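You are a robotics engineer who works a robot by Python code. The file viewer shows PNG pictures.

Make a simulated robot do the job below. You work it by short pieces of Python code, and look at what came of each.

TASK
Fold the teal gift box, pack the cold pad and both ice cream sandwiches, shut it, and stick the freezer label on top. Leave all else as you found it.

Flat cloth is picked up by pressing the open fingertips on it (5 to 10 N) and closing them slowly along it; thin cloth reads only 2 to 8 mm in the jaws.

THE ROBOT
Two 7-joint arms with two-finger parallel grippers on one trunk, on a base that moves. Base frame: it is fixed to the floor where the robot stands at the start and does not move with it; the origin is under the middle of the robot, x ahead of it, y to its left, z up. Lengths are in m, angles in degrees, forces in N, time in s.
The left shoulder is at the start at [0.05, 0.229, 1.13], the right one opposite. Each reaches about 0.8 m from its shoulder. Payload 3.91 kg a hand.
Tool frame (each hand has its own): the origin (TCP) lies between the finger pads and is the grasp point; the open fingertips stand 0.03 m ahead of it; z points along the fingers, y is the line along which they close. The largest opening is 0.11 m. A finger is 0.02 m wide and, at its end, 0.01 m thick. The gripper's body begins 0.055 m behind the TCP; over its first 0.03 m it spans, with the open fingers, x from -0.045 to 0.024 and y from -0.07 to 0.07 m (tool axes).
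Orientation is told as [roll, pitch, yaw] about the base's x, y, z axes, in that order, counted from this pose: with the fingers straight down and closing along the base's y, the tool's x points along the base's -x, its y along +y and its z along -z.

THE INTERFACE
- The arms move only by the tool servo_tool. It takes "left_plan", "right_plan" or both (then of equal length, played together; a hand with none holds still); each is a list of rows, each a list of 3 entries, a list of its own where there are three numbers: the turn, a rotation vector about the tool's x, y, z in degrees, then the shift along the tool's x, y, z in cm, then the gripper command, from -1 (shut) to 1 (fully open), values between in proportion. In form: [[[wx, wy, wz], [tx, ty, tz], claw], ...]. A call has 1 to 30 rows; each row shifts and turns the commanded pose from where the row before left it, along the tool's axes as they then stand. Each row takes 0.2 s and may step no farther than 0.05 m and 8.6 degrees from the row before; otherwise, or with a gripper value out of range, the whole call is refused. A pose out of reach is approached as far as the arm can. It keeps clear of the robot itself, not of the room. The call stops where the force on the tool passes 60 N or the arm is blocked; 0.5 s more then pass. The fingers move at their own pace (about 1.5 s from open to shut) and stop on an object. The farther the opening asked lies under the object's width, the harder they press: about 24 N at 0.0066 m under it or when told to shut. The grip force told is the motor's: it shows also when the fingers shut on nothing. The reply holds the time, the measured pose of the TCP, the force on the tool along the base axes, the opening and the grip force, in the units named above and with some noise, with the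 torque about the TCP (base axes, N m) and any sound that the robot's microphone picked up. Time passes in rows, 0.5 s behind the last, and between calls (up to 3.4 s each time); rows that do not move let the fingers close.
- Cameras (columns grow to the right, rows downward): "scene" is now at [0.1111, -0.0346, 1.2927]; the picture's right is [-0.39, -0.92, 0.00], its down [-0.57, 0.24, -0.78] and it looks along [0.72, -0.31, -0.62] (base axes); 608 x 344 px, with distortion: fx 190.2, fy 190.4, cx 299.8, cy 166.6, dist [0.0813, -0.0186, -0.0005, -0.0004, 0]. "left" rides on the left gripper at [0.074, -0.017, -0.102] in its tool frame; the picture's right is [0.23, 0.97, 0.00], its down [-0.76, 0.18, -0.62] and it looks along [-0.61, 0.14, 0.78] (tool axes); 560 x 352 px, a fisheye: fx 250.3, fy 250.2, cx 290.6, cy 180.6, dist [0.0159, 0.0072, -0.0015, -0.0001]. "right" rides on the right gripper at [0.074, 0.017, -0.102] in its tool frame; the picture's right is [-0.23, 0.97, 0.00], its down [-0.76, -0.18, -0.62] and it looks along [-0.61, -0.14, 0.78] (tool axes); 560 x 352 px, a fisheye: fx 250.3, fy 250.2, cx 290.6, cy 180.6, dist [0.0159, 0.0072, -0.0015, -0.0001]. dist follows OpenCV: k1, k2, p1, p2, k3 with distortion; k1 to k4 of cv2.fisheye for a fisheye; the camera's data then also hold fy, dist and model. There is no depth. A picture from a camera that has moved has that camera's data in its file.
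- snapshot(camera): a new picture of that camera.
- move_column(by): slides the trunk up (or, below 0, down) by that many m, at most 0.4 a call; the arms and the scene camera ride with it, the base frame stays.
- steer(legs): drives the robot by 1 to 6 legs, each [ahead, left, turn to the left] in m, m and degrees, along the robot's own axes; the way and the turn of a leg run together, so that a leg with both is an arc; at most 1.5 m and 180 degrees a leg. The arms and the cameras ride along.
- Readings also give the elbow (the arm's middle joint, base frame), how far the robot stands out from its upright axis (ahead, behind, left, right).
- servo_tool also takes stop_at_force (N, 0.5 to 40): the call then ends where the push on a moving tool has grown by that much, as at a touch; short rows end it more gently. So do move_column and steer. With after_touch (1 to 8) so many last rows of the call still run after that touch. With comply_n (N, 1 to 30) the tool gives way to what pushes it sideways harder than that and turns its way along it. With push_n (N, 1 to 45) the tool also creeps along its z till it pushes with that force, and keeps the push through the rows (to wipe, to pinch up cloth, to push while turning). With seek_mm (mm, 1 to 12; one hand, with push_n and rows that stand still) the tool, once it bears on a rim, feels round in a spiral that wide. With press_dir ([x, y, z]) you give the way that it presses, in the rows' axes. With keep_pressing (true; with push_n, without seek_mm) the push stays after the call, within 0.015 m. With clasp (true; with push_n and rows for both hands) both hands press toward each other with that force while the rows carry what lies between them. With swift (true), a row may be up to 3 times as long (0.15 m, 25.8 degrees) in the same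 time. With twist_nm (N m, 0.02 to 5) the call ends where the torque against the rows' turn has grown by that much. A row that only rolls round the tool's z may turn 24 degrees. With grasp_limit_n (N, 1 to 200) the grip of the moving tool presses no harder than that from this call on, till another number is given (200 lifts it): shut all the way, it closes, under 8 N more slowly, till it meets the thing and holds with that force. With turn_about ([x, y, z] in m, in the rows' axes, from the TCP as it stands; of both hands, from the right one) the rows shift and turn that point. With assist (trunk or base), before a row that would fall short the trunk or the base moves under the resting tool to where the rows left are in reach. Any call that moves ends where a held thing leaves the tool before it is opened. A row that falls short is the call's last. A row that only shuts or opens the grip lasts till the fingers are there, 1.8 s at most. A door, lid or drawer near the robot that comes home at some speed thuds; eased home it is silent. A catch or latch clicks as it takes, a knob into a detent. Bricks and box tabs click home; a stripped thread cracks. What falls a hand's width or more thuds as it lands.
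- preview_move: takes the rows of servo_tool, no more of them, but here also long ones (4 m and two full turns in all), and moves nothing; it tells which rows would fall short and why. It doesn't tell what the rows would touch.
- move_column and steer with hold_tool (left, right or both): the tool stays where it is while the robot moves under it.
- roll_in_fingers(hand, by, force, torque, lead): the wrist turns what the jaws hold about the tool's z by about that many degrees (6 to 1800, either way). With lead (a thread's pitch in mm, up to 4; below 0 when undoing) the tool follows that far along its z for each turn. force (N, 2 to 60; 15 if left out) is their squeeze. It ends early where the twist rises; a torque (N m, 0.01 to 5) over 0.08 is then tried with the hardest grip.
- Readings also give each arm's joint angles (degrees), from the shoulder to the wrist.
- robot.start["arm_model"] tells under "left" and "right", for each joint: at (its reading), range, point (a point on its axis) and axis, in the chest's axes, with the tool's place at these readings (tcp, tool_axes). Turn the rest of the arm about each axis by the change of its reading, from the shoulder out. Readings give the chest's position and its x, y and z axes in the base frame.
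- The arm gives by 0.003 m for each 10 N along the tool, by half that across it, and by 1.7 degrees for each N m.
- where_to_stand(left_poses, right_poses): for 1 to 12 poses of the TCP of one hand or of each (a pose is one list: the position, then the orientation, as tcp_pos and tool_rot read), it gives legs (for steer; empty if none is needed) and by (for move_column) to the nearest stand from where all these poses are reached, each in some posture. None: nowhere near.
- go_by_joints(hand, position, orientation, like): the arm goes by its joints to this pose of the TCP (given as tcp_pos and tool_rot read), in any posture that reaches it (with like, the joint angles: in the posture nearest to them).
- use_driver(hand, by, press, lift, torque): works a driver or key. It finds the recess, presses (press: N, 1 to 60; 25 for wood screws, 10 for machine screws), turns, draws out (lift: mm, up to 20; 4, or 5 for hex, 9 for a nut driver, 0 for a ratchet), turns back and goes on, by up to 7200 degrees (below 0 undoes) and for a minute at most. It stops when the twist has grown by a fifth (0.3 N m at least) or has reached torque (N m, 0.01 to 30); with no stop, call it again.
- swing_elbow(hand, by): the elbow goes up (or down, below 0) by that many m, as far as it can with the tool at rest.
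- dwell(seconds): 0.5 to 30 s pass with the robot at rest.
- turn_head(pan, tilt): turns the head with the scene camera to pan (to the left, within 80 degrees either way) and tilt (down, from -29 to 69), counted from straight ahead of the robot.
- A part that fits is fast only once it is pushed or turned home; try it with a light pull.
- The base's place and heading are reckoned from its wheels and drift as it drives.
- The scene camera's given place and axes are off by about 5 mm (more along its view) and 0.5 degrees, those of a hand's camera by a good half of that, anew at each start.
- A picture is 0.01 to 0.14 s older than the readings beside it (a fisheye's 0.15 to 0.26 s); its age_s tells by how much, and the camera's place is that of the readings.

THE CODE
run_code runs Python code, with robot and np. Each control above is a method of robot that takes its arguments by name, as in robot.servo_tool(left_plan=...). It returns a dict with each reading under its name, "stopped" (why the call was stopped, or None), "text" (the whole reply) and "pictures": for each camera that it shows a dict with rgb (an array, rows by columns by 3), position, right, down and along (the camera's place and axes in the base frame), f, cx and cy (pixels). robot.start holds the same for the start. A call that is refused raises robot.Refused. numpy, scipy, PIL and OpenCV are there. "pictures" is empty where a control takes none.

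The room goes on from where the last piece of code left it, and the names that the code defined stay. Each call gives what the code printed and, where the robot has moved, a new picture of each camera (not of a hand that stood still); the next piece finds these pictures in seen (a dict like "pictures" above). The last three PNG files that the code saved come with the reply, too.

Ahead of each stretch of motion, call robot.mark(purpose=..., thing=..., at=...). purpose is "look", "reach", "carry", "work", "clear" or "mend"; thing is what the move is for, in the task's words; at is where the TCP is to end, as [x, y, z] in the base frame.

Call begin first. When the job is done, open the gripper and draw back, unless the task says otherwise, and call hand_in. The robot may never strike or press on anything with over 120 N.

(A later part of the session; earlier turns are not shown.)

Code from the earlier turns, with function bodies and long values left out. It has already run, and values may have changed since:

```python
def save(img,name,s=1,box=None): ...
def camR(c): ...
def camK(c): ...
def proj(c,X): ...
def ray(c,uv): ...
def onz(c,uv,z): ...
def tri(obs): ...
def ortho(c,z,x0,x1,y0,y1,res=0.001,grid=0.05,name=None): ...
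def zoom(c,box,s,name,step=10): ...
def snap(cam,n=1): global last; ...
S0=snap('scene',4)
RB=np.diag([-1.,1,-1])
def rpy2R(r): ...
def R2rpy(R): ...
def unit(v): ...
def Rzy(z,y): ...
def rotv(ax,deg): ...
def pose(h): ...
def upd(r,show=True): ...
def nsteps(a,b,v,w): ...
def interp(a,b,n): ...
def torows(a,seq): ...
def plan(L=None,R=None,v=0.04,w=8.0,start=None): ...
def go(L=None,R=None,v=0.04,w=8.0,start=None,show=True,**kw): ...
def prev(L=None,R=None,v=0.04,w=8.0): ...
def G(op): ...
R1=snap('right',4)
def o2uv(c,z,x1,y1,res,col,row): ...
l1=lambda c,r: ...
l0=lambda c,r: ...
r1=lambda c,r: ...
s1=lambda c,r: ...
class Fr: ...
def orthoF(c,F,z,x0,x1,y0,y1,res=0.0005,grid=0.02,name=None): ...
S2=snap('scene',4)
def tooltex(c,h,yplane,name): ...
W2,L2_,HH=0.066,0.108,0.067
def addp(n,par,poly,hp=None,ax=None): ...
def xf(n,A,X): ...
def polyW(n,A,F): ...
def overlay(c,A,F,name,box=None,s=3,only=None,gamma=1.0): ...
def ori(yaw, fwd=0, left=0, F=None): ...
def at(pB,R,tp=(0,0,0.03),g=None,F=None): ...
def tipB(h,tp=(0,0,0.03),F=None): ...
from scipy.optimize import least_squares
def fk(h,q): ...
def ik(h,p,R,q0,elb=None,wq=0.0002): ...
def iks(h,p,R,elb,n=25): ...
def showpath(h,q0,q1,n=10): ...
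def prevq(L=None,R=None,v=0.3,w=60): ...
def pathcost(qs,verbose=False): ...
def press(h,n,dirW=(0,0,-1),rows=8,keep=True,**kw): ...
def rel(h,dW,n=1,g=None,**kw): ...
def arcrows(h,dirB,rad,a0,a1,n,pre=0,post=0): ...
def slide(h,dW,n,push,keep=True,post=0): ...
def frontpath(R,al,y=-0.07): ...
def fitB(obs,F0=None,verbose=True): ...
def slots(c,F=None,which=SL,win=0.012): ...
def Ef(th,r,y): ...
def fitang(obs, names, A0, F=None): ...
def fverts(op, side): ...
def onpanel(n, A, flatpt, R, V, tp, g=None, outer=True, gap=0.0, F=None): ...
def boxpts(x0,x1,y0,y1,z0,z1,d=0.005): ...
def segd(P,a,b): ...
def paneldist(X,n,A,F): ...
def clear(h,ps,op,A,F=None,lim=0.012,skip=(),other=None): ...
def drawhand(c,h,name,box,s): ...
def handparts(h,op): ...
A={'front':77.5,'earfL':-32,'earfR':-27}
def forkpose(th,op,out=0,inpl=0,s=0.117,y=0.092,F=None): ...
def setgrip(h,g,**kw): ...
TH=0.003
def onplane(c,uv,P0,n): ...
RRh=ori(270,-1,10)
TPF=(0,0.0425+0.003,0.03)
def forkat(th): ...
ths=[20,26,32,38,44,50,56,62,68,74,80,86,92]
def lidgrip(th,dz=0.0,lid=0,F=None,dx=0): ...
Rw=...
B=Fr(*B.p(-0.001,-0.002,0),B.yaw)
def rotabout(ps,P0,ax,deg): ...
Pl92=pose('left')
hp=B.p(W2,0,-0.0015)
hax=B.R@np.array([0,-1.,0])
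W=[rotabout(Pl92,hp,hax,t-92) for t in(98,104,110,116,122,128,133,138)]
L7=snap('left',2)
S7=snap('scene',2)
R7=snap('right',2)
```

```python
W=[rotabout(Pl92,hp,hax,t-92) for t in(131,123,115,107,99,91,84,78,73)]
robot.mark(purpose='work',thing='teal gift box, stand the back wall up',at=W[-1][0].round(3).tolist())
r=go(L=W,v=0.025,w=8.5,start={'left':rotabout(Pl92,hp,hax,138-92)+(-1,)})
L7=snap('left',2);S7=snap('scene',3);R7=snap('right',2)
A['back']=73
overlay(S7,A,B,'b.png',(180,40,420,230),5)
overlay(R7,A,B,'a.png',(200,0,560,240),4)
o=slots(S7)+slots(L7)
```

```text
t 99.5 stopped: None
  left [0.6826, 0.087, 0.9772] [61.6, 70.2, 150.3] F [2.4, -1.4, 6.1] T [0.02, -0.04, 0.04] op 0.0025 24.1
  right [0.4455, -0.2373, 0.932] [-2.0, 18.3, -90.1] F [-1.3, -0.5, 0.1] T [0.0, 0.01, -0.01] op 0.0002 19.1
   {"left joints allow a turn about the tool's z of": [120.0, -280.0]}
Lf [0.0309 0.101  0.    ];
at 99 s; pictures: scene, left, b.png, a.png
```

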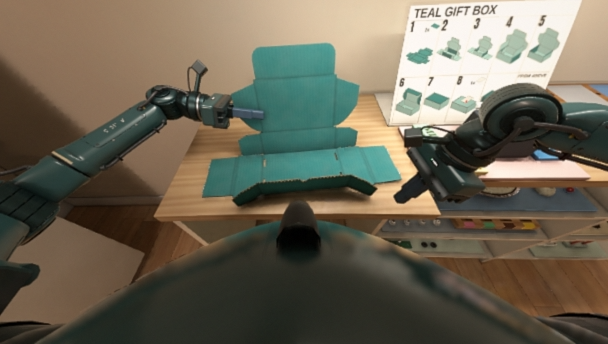

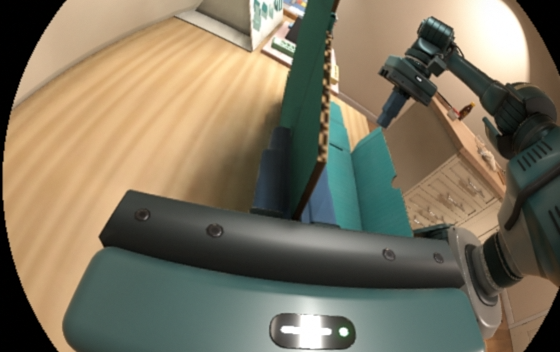

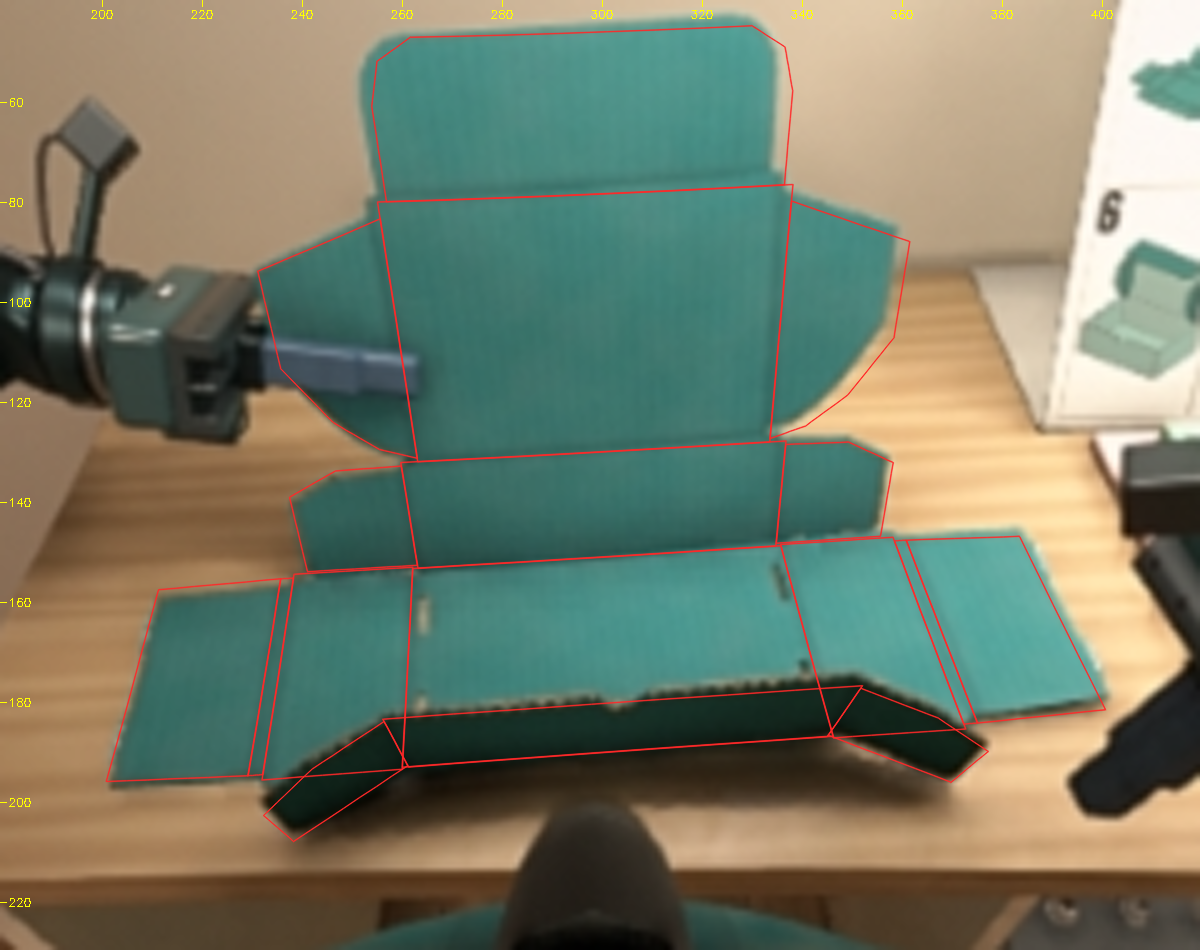

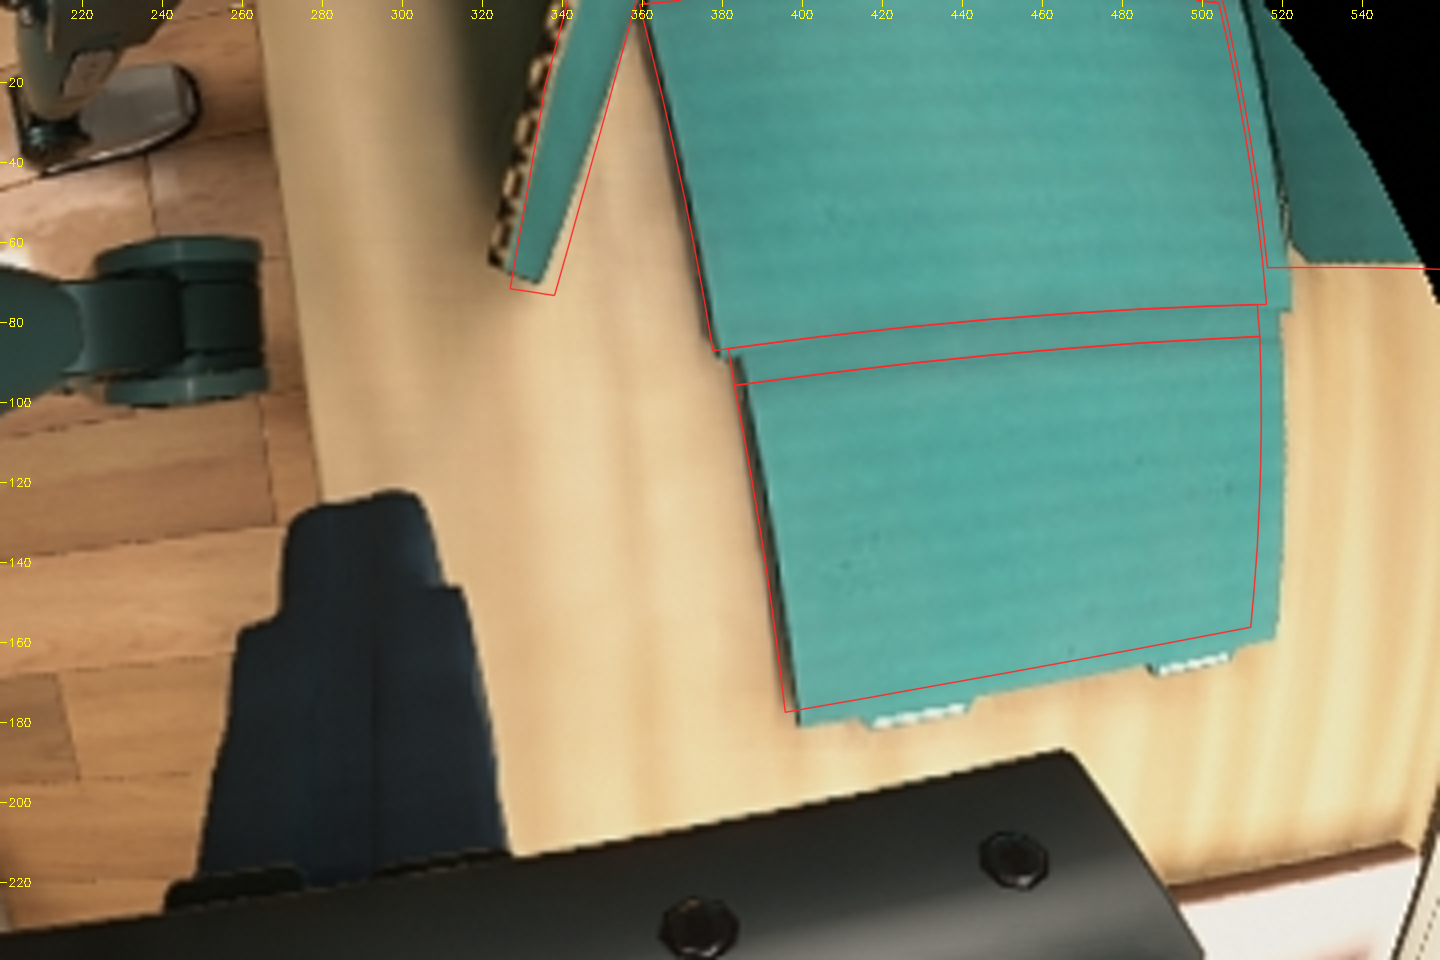

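```python
B=Fr(*B.p(-0.001,0,0),B.yaw+0.4)
VT=np.vstack([fverts(0,1),fverts(0,-1)]); VS=np.vstack([VT,[[x,y,0.002] for x in(-.01,.01) for y in(-.01,.01)]]); TIP=(0,0,0.03)
def earpose(n,A,psi,R,r=0.046,s=0.030):
    f=-1 if n[3]=='f' else 1; sd=1 if n[4]=='L' else -1
    return onpanel(n,dict(A,**{n:psi}),(f*(W2+s),sd*(0.105+r)),R,VS,TIP)
def show(h,n,W,psis,A,op=0,**kw):
    for w,ps in zip(W,psis):
        print(ps,B.inv(w[0]+w[1]@np.array(TIP)).round(3),clear(h,w,op,dict(A,**{n:ps}),skip=[('f-',n),('f+',n)],**kw))
psF=[-30,-10,10,30,50,70,90,110,125,140,152,162]
def RF(p): return ori(np.interp(p,[-30,162],[270,355]),np.interp(p,[-30,60,162],[5,3,-6]),np.interp(p,[-30,70,162],[16,12,4]))
WFe=[earpose('earfR',dict(A,front=np.interp(p,[-30,0,70,162],[78,83,82,72])),p,RF(p)) for p in psF]
show('right','earfR',WFe,psF,A)
psB=[-4,15,35,55,75,95,112,128,142,153,162]
def RBk(p): return ori(360,np.interp(p,[0,60,110,162],[-14,-5,5,8]),np.interp(p,[0,50,100,162],[50,42,22,6]))
A2=dict(A,earfR=80)
WBe=[earpose('earbR',A2,p,RBk(p),r=0.044,s=0.028) for p in psB]
show('right','earbR',WBe,psB,A2,other=(pose('left'),0))
```

```text
-30 [-0.114 -0.133  0.02 ] []
-10 [-0.097 -0.147  0.026] []
10 [-0.076 -0.153  0.029] []
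30 [-0.058 -0.151  0.031] []
50 [-0.044 -0.145  0.033] []
70 [-0.032 -0.134  0.035] []
90 [-0.026 -0.12   0.038] []
110 [-0.025 -0.103  0.04 ] []
125 [-0.029 -0.09   0.04 ] []
140 [-0.036 -0.078  0.04 ] []
152 [-0.043 -0.071  0.038] []
162 [-0.05  -0.065  0.037] []
-4 [ 0.092 -0.148  0.021] []
15 [ 0.076 -0.151  0.026] []
35 [ 0.061 -0.149  0.031] ['body/dustR 12']
55 [ 0.047 -0.141  0.035] []
75 [ 0.036 -0.127  0.038] []
95 [ 0.031 -0.111  0.04 ] []
112 [ 0.031 -0.099  0.04 ] []
128 [ 0.034 -0.088  0.039] []
142 [ 0.038 -0.078  0.038] []
153 [ 0.044 -0.072  0.036] []
162 [ 0.05  -0.067  0.034] []
at 99 s; pictures: none, as the robot has not moved
```

```python
WFe[-1]=earpose('earfR',dict(A,front=73),160,RF(160))
pre=[at((-0.128,-0.155,0.024),RF(-30))]
back=[earpose('earfR',dict(A,front=78),p,RF(160)) for p in(135,110,85,60)]
print(prevq(R=pre+WFe+back,v=0.03,w=8.5))
robot.mark(purpose='work',thing='teal gift box, fold the right front ear',at=WFe[-1][0].round(3).tolist())
r=go(R=pre+WFe,v=0.016,w=8.5); print(tipB('right'))
S8=snap('scene',2);R8=snap('right',1)
overlay(S8,dict(A,earfR=160,front=73),B,'a.png',(180,100,420,230),5)
r=go(R=back,v=0.018,w=8.5); print(tipB('right'))
S7=snap('scene',3);R7=snap('right',2);L7=snap('left',2)
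overlay(S7,dict(A,earfR=80),B,'b.png',(180,100,420,230),5)
overlay(R7,dict(A,earfR=80),B,'c.png',(20,0,540,240),3)
```

```text
every row is in reach
t 104.6 stopped: None
  left [0.6822, 0.0869, 0.977] [61.4, 69.9, 149.8] F [2.1, -1.0, 7.7] T [0.16, 0.06, -0.08] op 0.0025 24.3
  right [0.5303, -0.0976, 0.9258] [3.4, 6.3, -5.5] F [0.6, -1.0, 0.7] T [0.0, -0.03, -0.03] op 0.0002 18.7
   {"right joints allow a turn about the tool's z of": [270.0, -70.0]}
[-0.0496 -0.0657  0.034 ]
t 106.6 stopped: None
  left [0.6823, 0.0872, 0.9769] [61.6, 70.0, 150.1] F [1.4, 0.4, 6.2] T [0.05, 0.08, -0.04] op 0.0025 23.9
  right [0.5392, -0.1758, 0.9284] [3.5, 6.3, -5.6] F [-0.7, 0.3, -1.0] T [0.01, -0.01, -0.01] op 0.0002 18.7
   {"right joints allow a turn about the tool's z of": [280.0, -60.0]}
[-0.0415 -0.144   0.0366]
at 107 s; pictures: scene, right, a.png, b.png, c.png
```

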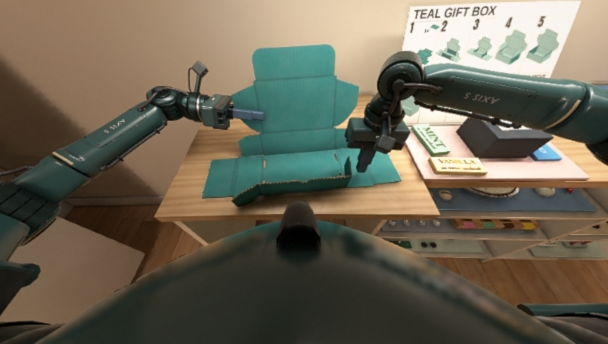

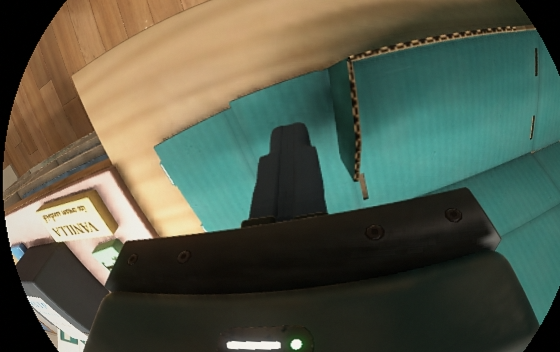

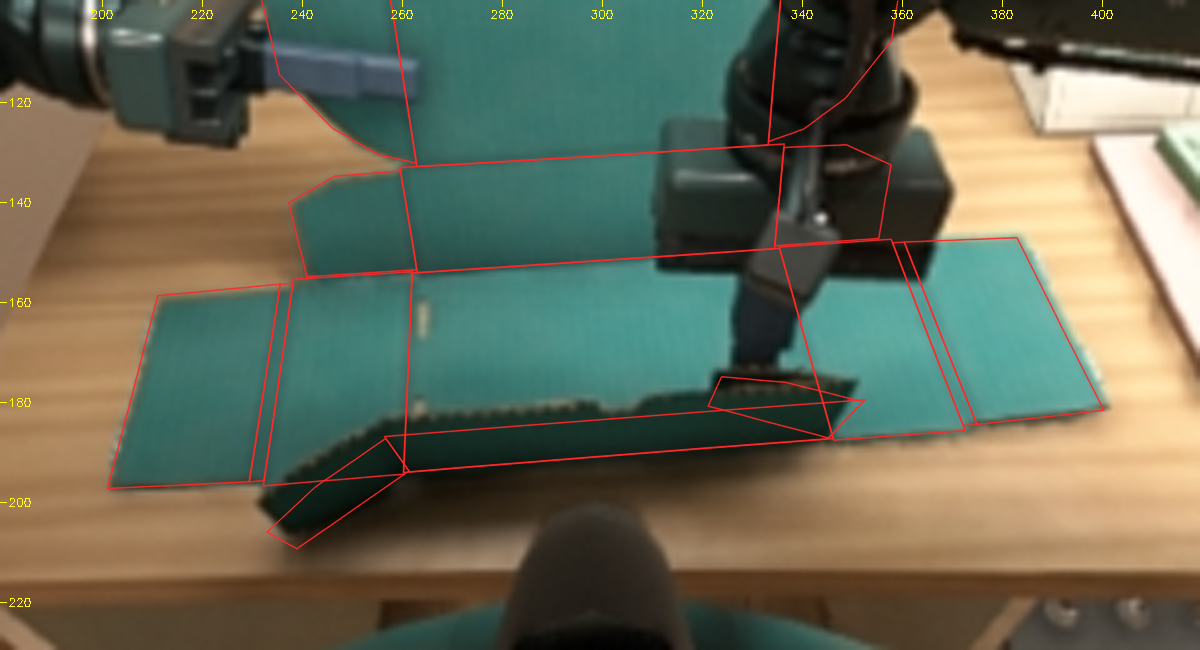

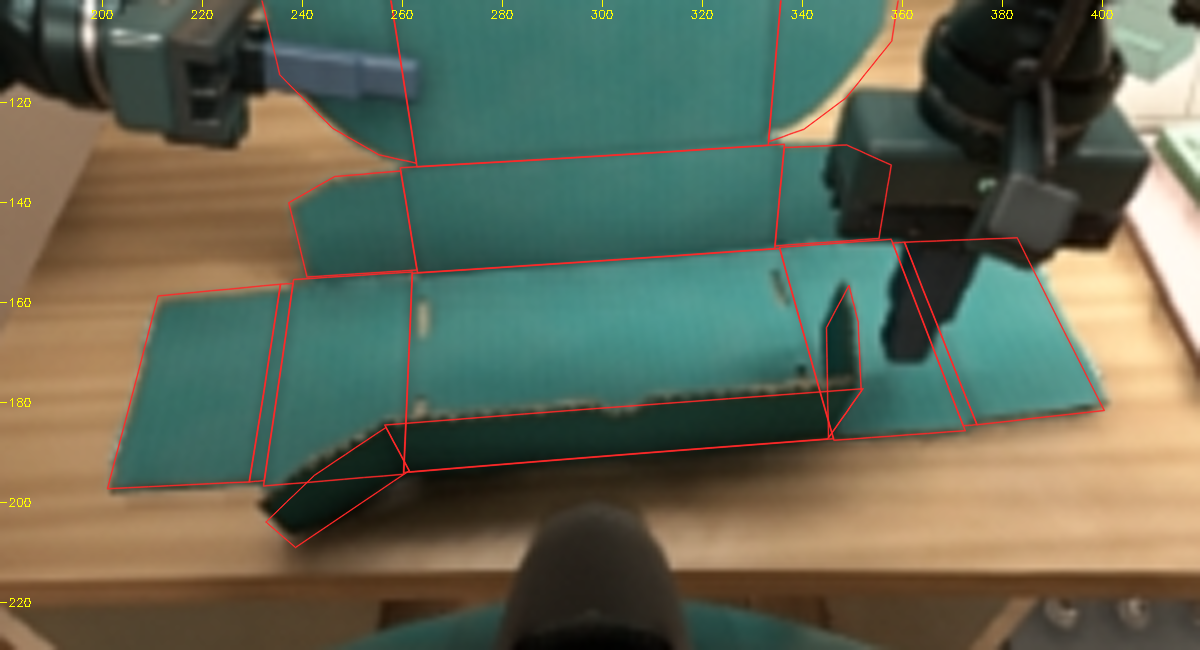

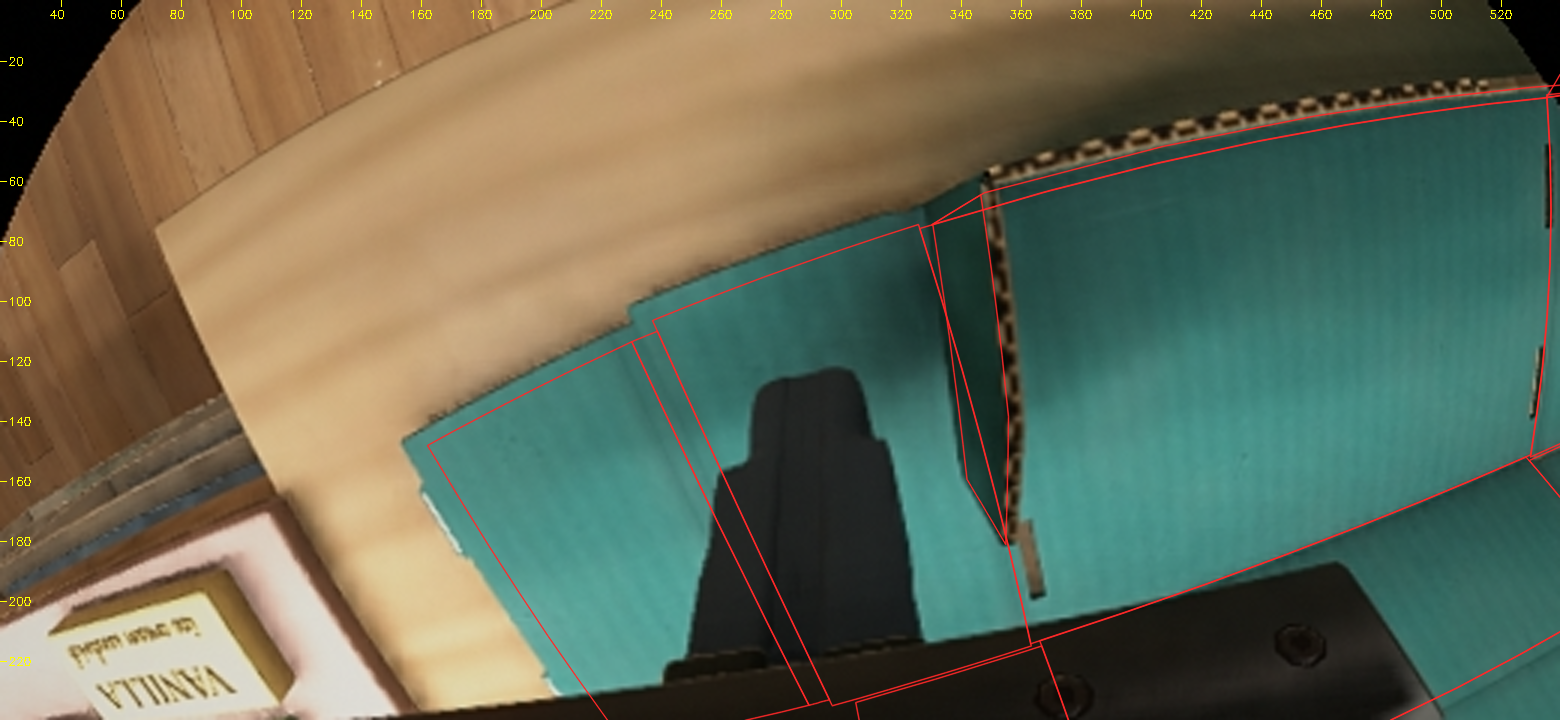

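```python
B=Fr(*B.p(-0.0015,0,0),B.yaw-0.4); A['earfR']=80
cardTL,e=tri([(S0,(294,69.5)),(S2,(411,5))]); print(cardTL,e)
cardBL=onz(S2,[(388,125.5)],0.86)[0]; cardBR=onz(R1,[(137.5,83)],0.86)[0]; print(cardBL,onz(R1,[(382.5,47)],0.86),cardBR)
zoom(S7,(390,80,600,200),7,'a.png',10)
zoom(R1,(90,0,400,120),5,'b.png',10)
```

```text
[ 0.8935 -0.3413  1.1163] [array([ 0. , -0.3]), array([-0.3,  0.5])]
[ 0.7311 -0.3243  0.86  ] [[ 0.7232 -0.3232  0.86  ]] [ 0.69   -0.7455  0.86  ]
at 107 s; pictures: a.png, b.png
```

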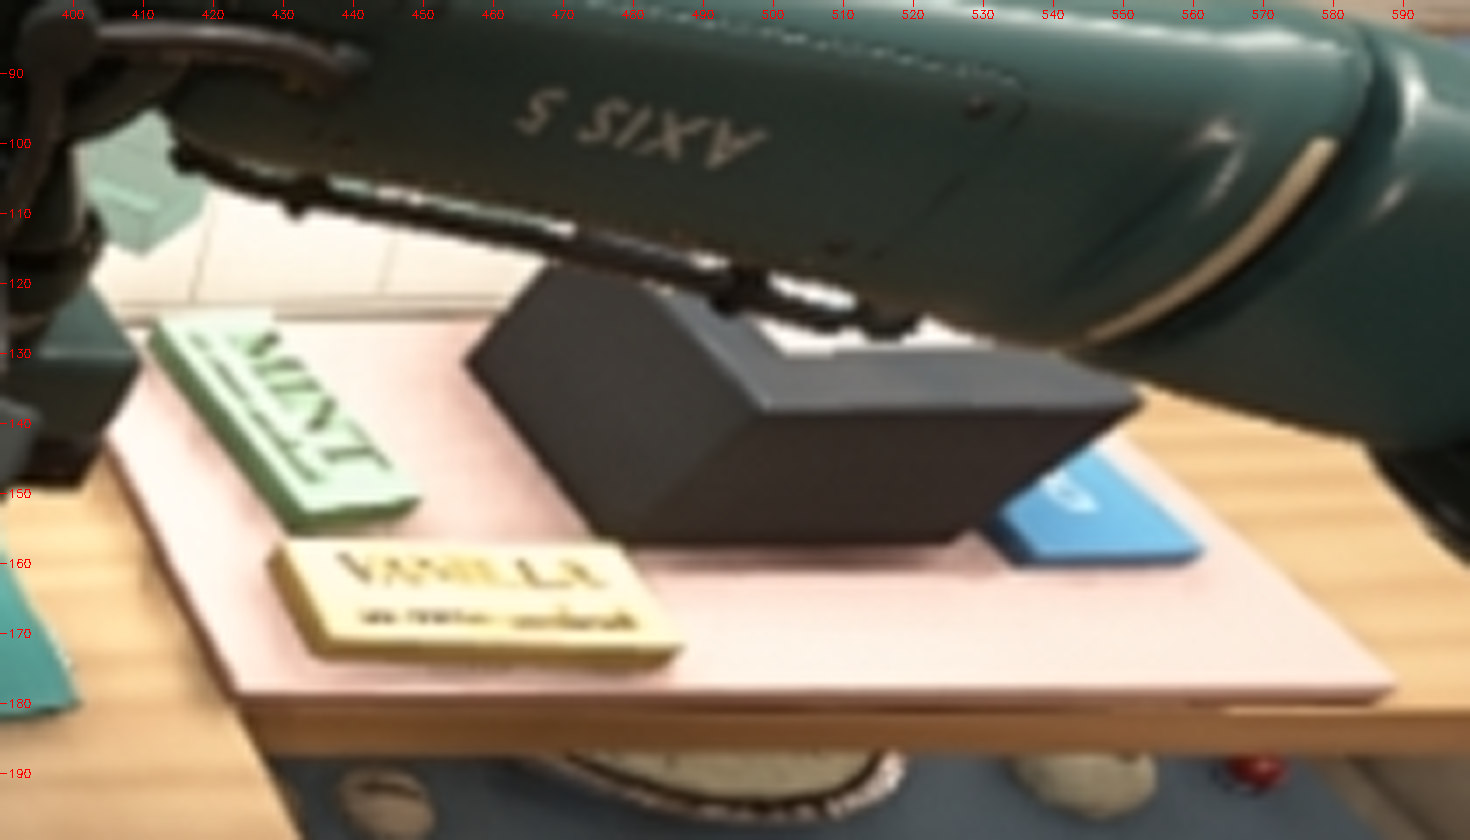

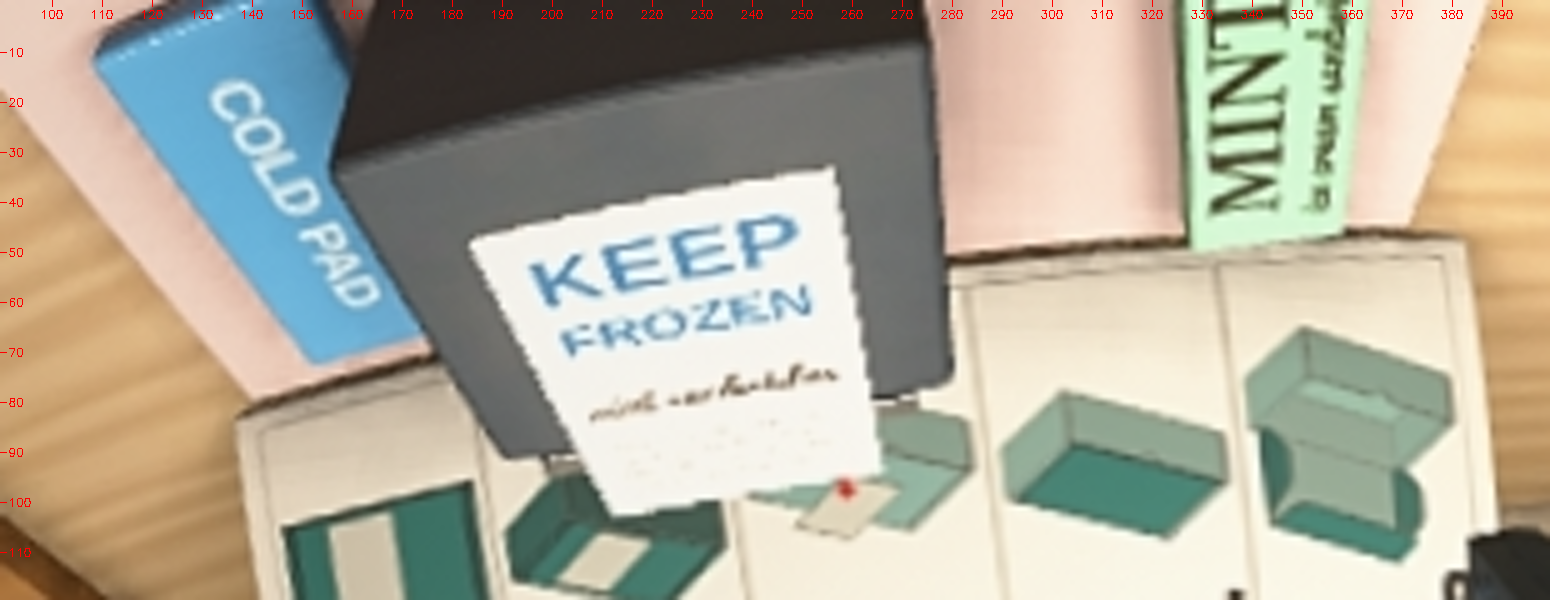

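```python
bNL,e=tri([(R1,(274,8)),(S7,(498.5,138))]); print(bNL,e)
bNR,e=tri([(R1,(156,33)),(S7,(553,137))]); print(bNR,e)
zb=(bNL[2]+bNR[2])/2; print(onz(R1,[(280,75),(191,91)],zb),'label',onz(R1,[(256.5,33),(183.5,48),(212,103),(266.5,94)],zb+0.001))
cn=unit(np.cross(cardTL-cardBL,cardBL-cardBR)); cn=cn*np.sign(-cn[0])
def roomclear(h,ps,op):
    X=ps[0]+np.vstack(list(handparts(h,op).values()))@ps[1].T
    m=X[:,1]<-0.31; dc=((X[m]-cardBL)@cn).min() if m.any() else 9
    lo=np.array([0.565,-0.66,0.86]);hi=np.array([0.70,-0.515,zb]); db=np.linalg.norm(np.maximum(0,np.maximum(lo-X,X-hi)),axis=1).min()
    return 'card %.0f block %.0f'%(dc*1000,db*1000)
WBe=[earpose('earbR',A,p,RBk(p),r=0.044,s=0.028) for p in psB[:-1]+[160]]
pre=[at((0.02,-0.180,0.036),ori(358,-6,25)),at((0.075,-0.195,0.030),ori(360,-12,45)),at((0.107,-0.172,0.024),RBk(0))]
back=[earpose('earbR',A,p,RBk(p*0.5+60),r=0.044,s=0.028) for p in(135,110,85,62)]
for w in pre+back: print(clear('right',w,0,dict(A,earbR=0 if any(w is x for x in pre) else 200),lim=0.012),roomclear('right',w,0))
print(prevq(R=pre+WBe+back,v=0.05,w=25))
```

```text
[ 0.5657 -0.4929  0.9403] [array([1.5, 5.3]), array([0.4, 2.3])]
[ 0.557  -0.6119  0.9403] [array([2.5, 5. ]), array([0.9, 2.5])]
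[[ 0.666  -0.5012  0.9403]
 [ 0.6577 -0.62    0.9403]] label [[ 0.5863 -0.5155  0.9413]
 [ 0.5806 -0.5939  0.9413]
 [ 0.6956 -0.6042  0.9413]
 [ 0.7021 -0.5252  0.9413]]
[] card 152 block 202
[] card 61 block 123
[] card 31 block 121
[] card 9000 block 320
[] card 9000 block 296
[] card 9000 block 270
[] card 9000 block 242
every row is in reach
at 107 s; pictures: scene
```

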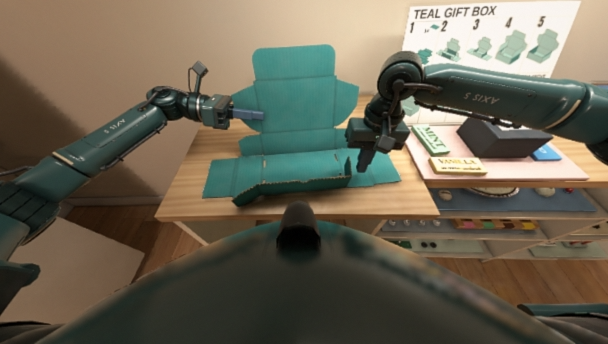

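```python
def RBk(p): return ori(360,np.interp(p,[0,60,110,162],[-10,-4,5,8]),np.interp(p,[0,50,100,162],[50,43,22,6]))
WBe=[earpose('earbR',A,p,RBk(p),r=0.044,s=0.028) for p in psB[:-1]+[160]]
pre=[at((0.02,-0.180,0.036),ori(358,-6,25)),at((0.075,-0.195,0.030),ori(360,-9,45)),at((0.105,-0.172,0.024),RBk(0))]
back=[earpose('earbR',A,p,RBk(p*0.5+60),r=0.044,s=0.028) for p in(135,110,85,62)]
print(clear('right',pre[-1],0,A),roomclear('right',pre[-1],0)); show('right','earbR',WBe[:4],psB,A)
robot.mark(purpose='work',thing='teal gift box, fold the right back ear',at=WBe[-1][0].round(3).tolist())
r=go(R=pre+WBe,v=[0.03,0.03,0.022]+[0.016]*len(WBe),w=8.5); print(tipB('right'))
S8=snap('scene',2);R8=snap('right',1)
overlay(R8,dict(A,earbR=160),B,'a.png',(20,0,540,240),3)
r=go(R=back,v=0.018,w=8.5); print(tipB('right'))
S7=snap('scene',3);R7=snap('right',2);L7=snap('left',2)
overlay(S7,dict(A,earbR=80),B,'b.png',(180,100,420,230),5)
overlay(R7,dict(A,earbR=80),B,'c.png',(20,0,540,240),3)
```

```text
[] card 38 block 121
-4 [ 0.093 -0.148  0.021] []
15 [ 0.076 -0.151  0.026] []
35 [ 0.061 -0.149  0.031] []
55 [ 0.047 -0.14   0.035] []
t 112.0 stopped: None
  left [0.6831, 0.088, 0.9761] [61.2, 69.9, 149.8] F [1.3, 1.1, 5.2] T [0.09, 0.07, -0.02] op 0.0025 24.0
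  right [0.6213, -0.102, 0.9258] [6.6, -7.8, 0.3] F [0.1, -0.7, -0.2] T [-0.04, 0.03, 0.01] op 0.0002 18.5
   {"right joints allow a turn about the tool's z of": [290.0, -50.0]}
[ 0.0505 -0.0694  0.0343]
t 114.1 stopped: None
  left [0.683, 0.0881, 0.976] [61.2, 69.9, 149.9] F [1.4, 1.3, 5.8] T [0.1, 0.09, -0.02] op 0.0025 23.9
  right [0.6159, -0.1803, 0.9258] [26.0, -1.7, 0.0] F [0.2, -1.0, -0.1] T [-0.01, -0.01, -0.01] op 0.0002 18.8
   {"right joints allow a turn about the tool's z of": [310.0, -30.0]}
[ 0.0416 -0.138   0.0368]
at 114 s; pictures: scene, right, a.png, b.png, c.png
```

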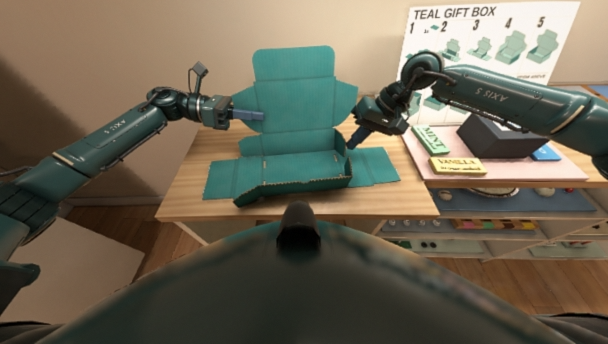

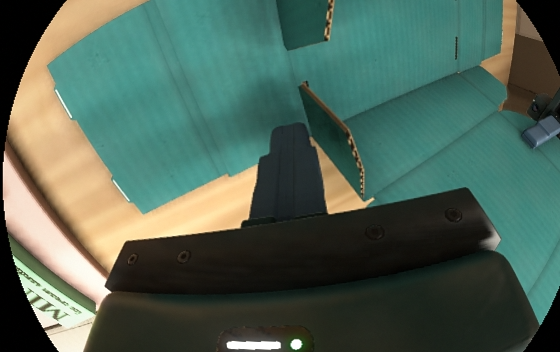

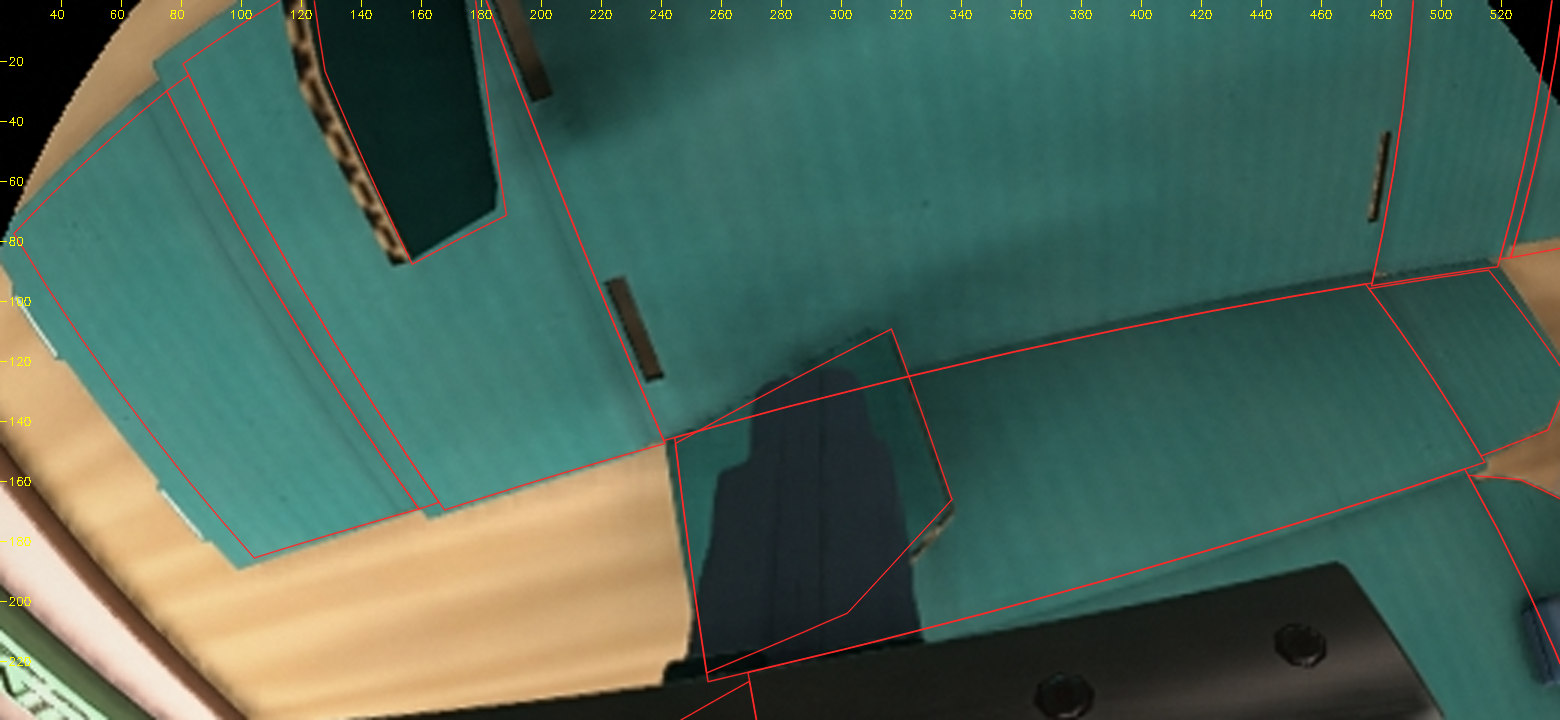

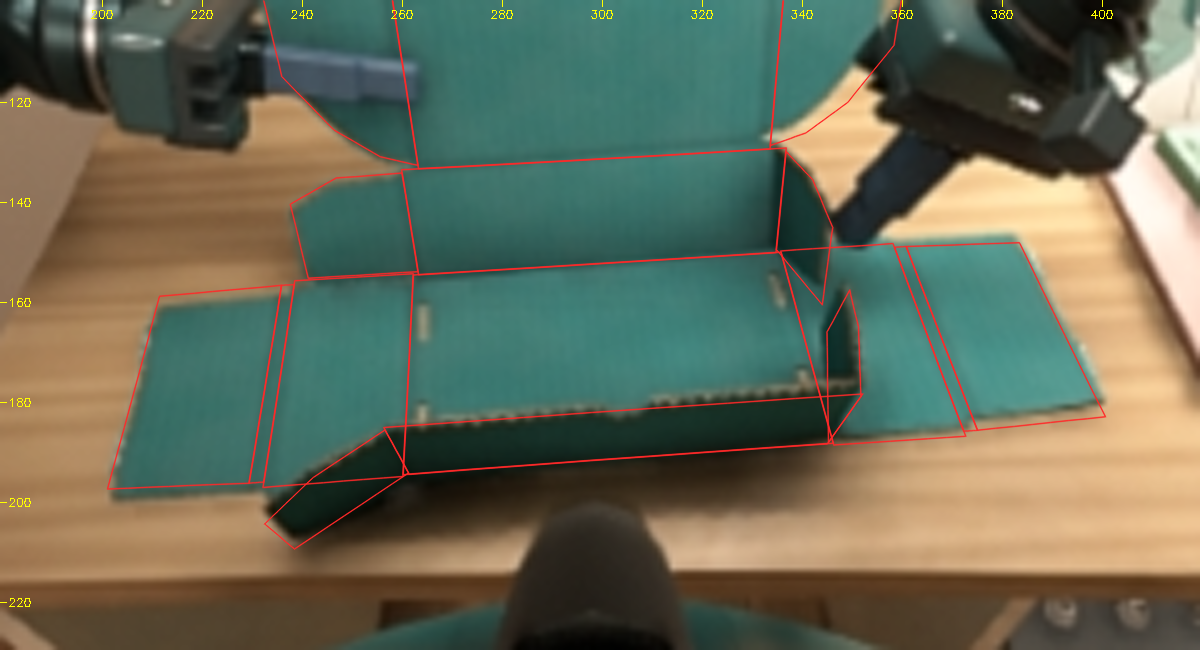

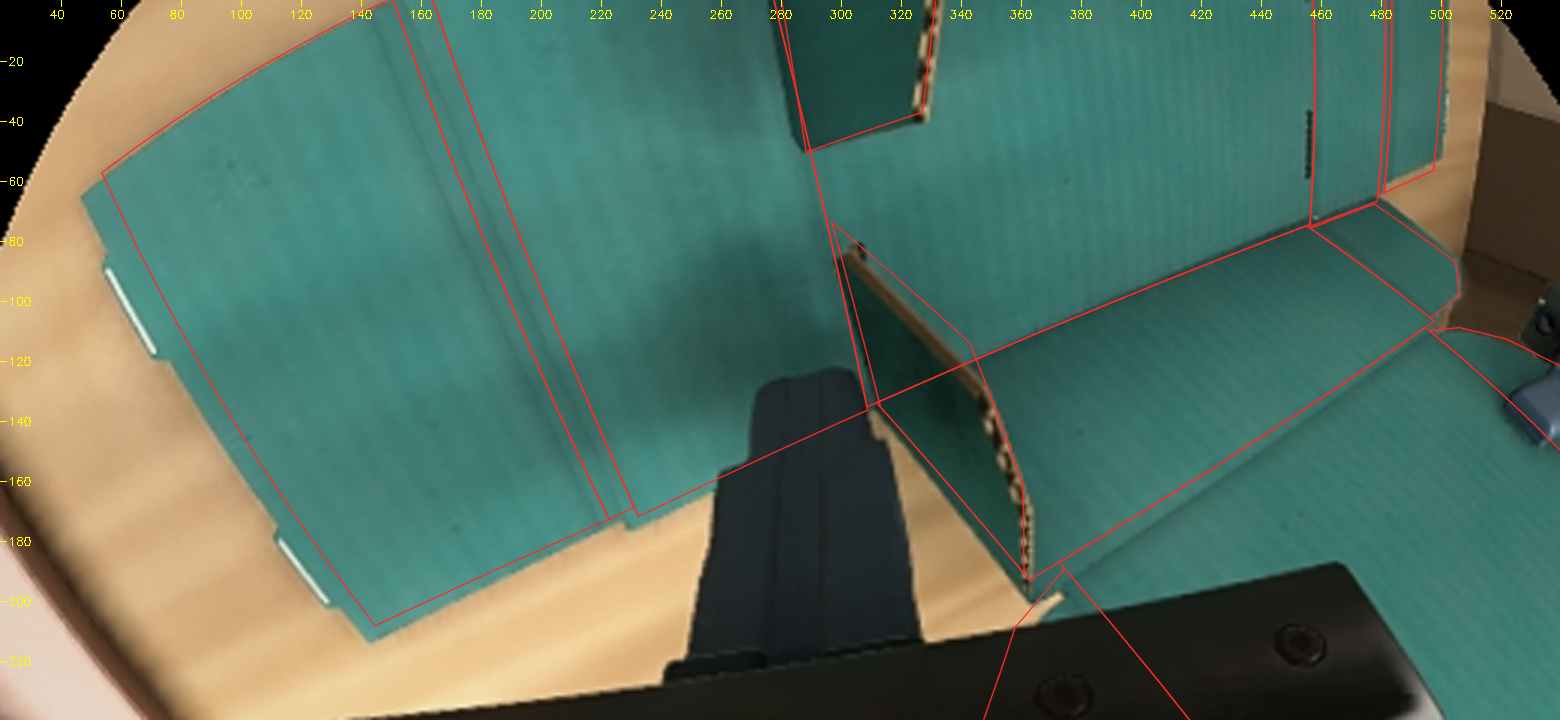

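```python
A['earbR']=80; A['back']=71; A['lid']=2
def toF(ps,F0,F1,dz=0): return (F1.p(F0.inv(ps[0]))+[0,0,dz],F1.R@F0.R.T@ps[1])
Pl73=pose('left'); B73=B
def Lhold(th,F,dz=0): return toF(rotabout(Pl73,B73.p(W2,0,-0.0015),B73.R@np.array([0,-1.,0]),th-73),B73,F,dz)
B2=Fr(*B.p(0.004,0.07,0),B.yaw-3)
XS=-0.004
def sidepose(sd,u,z,tau,op,ref='in',fwd=6,F=None,x=XS):
    # sd=-1 right wall (right hand), +1 left wall (left hand); (u,z): pad tip of the inner or the outer finger
    F=F or B; R=ori(0,fwd,-sd*tau,F); k=-sd if ref=='in' else sd
    return at((x,sd*u,z),R,(0,k*op/2,0.03),G(op) if op>0 else -1,F)
def sideang(phi,gam=0,n='R'): return {'out'+n:phi,'rim'+n:min(gam/2,90),'in'+n:gam-min(gam/2,90)}
def sidetouch(sd,phi,gam,tau,op,l=0.049,fwd=6,F=None,x=XS):
    F=F or B; n='L' if sd>0 else 'R'; R=ori(0,fwd,-sd*tau,F)
    return onpanel('in'+n,sideang(phi,gam,n),(x,sd*(0.182+l)),R,fverts(op,-sd),(0,-sd*op/2,0.03),G(op) if op>0 else -1,F=F)
def straddle(sd,gam,zo,uo=0.1105,l=0.049,fwd=6,F=None,x=XS):
    F=F or B
    def f(v):
        ps=sidetouch(sd,90,gam,v[0],v[1],l,fwd,F,x); q=F.inv(ps[0]+ps[1]@np.array([0,sd*v[1]/2,0.03])); return [(sd*q[1]-uo)*1000,(q[2]-zo)*1000]
    s=least_squares(f,[20,0.05],x_scale=[10,0.01]); return sidetouch(sd,90,gam,s.x[0],s.x[1],l,fwd,F,x),s.x
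def plan_side(sd,F,Aa,other=None):
    h='left' if sd>0 else 'right'; n='L' if sd>0 else 'R'; out=[]
    for phi,gam,tau,op,l in((45,0,54,0,.036),(57,0,53,0.012,.040),(69,0,52,0.026,.044),(80,0,51,0.04,.047),(90,4,50,0.054,.049),(90,18,50,0.064,.049),(90,34,49,0.07,.049)):
        out.append((sidetouch(sd,phi,gam,tau,op,l,F=F),op,sideang(phi,gam,n),tau))
    for gam,zo in((50,.054),(62,.049),(75,.045),(88,.041),(101,.037),(114,.033),(127,.029),(140,.025),(152,.022),(163,.020),(172,.019)):
        ps,(tau,op)=straddle(sd,gam,zo,F=F); out.append((ps,op,sideang(90,gam,n),tau))
    for ps,op,an,tau in out:
        print(list(an.values()),'tau %.0f op %.3f'%(tau,op),clear(h,ps,op,dict(Aa,**an),F,skip=[(f,p+n) for f in('f-','f+') for p in('in','out')],other=other),roomclear(h,ps,op) if sd<0 else '')
    return out
A88=dict(A,back=88,lid=0,earfR=90,earbR=90)
SR=plan_side(-1,B2,A88,(Lhold(88,B2),0))
Rpre=sidepose(-1,0.275,0.020,55,0,F=B2); Rin=sidepose(-1,0.226,0.017,55,0,F=B2)
print(roomclear('right',Rpre,0),clear('right',Rin,0,A,Fr(*B2.p(0,0,0.052),B2.yaw)))
print(prevq(R=[Rpre,Rin]+[s[0] for s in SR],v=0.1,w=40))
```

```text
[45, 0.0, 0.0] tau 54 op 0.000 [] card 213 block 173
[57, 0.0, 0.0] tau 53 op 0.012 [] card 228 block 195
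[69, 0.0, 0.0] tau 52 op 0.026 [] card 240 block 219
[80, 0.0, 0.0] tau 51 op 0.040 [] card 253 block 239
[90, 2.0, 2.0] tau 50 op 0.054 [] card 9000 block 261
[90, 9.0, 9.0] tau 50 op 0.064 [] card 9000 block 267
[90, 17.0, 17.0] tau 49 op 0.070 [] card 9000 block 278
[90, 25.0, 25.0] tau 53 op 0.068 ['f-/earfR 6', 'f-/earbR 3', 'f-/rimR 9'] card 9000 block 273
[90, 31.0, 31.0] tau 47 op 0.070 ['f-/earfR 5', 'f-/earbR 3'] card 9000 block 295
[90, 37.5, 37.5] tau 40 op 0.069 ['f-/earfR 4', 'f-/earbR 2'] card 9000 block 320
[90, 44.0, 44.0] tau 33 op 0.067 ['f-/earfR 3', 'f-/earbR 2'] card 9000 block 342
[90, 50.5, 50.5] tau 27 op 0.064 ['f-/earfR 3', 'f-/earbR 3'] card 9000 block 363
[90, 57.0, 57.0] tau 22 op 0.059 ['f-/earfR 2', 'f-/earbR 2'] card 9000 block 375
[90, 63.5, 63.5] tau 16 op 0.052 ['f-/earfR 3', 'f-/earbR 3', 'f-/rimR 11'] card 9000 block 383
[90, 70.0, 70.0] tau 12 op 0.044 ['f-/earfR 3', 'f-/earbR 3', 'f-/rimR 9'] card 9000 block 389
[90, 76.0, 76.0] tau 8 op 0.036 ['f-/earfR 2', 'f-/earbR 2', 'f-/rimR 7'] card 9000 block 393
[90, 81.5, 81.5] tau 5 op 0.027 ['f-/earfR 2', 'f-/earbR 2', 'f-/rimR 5'] card 9000 block 394
[90, 86.0, 86.0] tau 1 op 0.019 ['f-/earfR 3', 'f-/earbR 3', 'f-/rimR 2', 'f+/rimR 7'] card 9000 block 396
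card 141 block 77 ['f+/inR -1']
every row is in reach
at 114 s; pictures: scene
```

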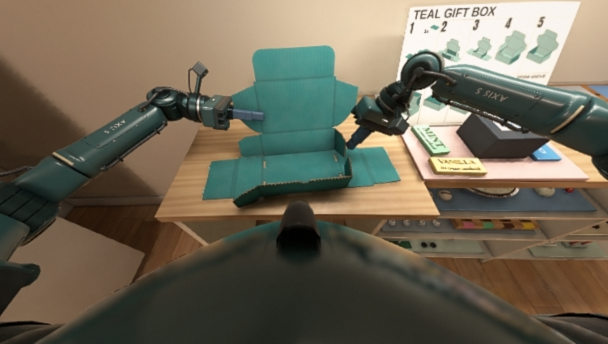

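```python
Bh=Fr(*B.p(0.002,0.035,0),B.yaw-1.5)
Lw=[Lhold(69,Bh,0.008),Lhold(67,B2,0.014),Lhold(66,B2,0.064)]
Rw=[at((0.025,-0.185,0.045),ori(0,2,38)),(Rpre[0]+[0,0,0.02],Rpre[1],-1),Rpre]
print(prevq(Lw,Rw,0.03,8))
robot.mark(purpose='work',thing='teal gift box, lift it to get under the right side wall',at=Lw[-1][0].round(3).tolist())
r=go(Lw,Rw,v=0.014,w=6)
Bup=Fr(*B2.p(0,0,0.058),B2.yaw)
S7=snap('scene',3);R7=snap('right',2);L7=snap('left',2)
overlay(S7,dict(A,back=66,lid=0),Bup,'b.png',(140,30,420,230),5)
overlay(R7,dict(A,back=66,lid=0),Bup,'c.png',(20,0,540,240),3)
```

```text
every row is in reach
t 117.1 stopped: None
  left [0.7064, 0.1487, 1.0335] [69.3, 64.0, 154.3] F [0.4, 0.7, -1.1] T [0.05, -0.04, 0.0] op 0.0025 24.0
  right [0.5587, -0.2564, 0.898] [54.9, -5.7, -2.8] F [-0.8, 0.0, 0.6] T [-0.01, -0.01, -0.01] op 0.0002 19.0
   {"left joints allow a turn about the tool's z of": [130.0, -260.0], "right joints allow a turn about the tool's z of": [360.0, 0.0]}
at 117 s; pictures: scene, right, left, b.png, c.png
```

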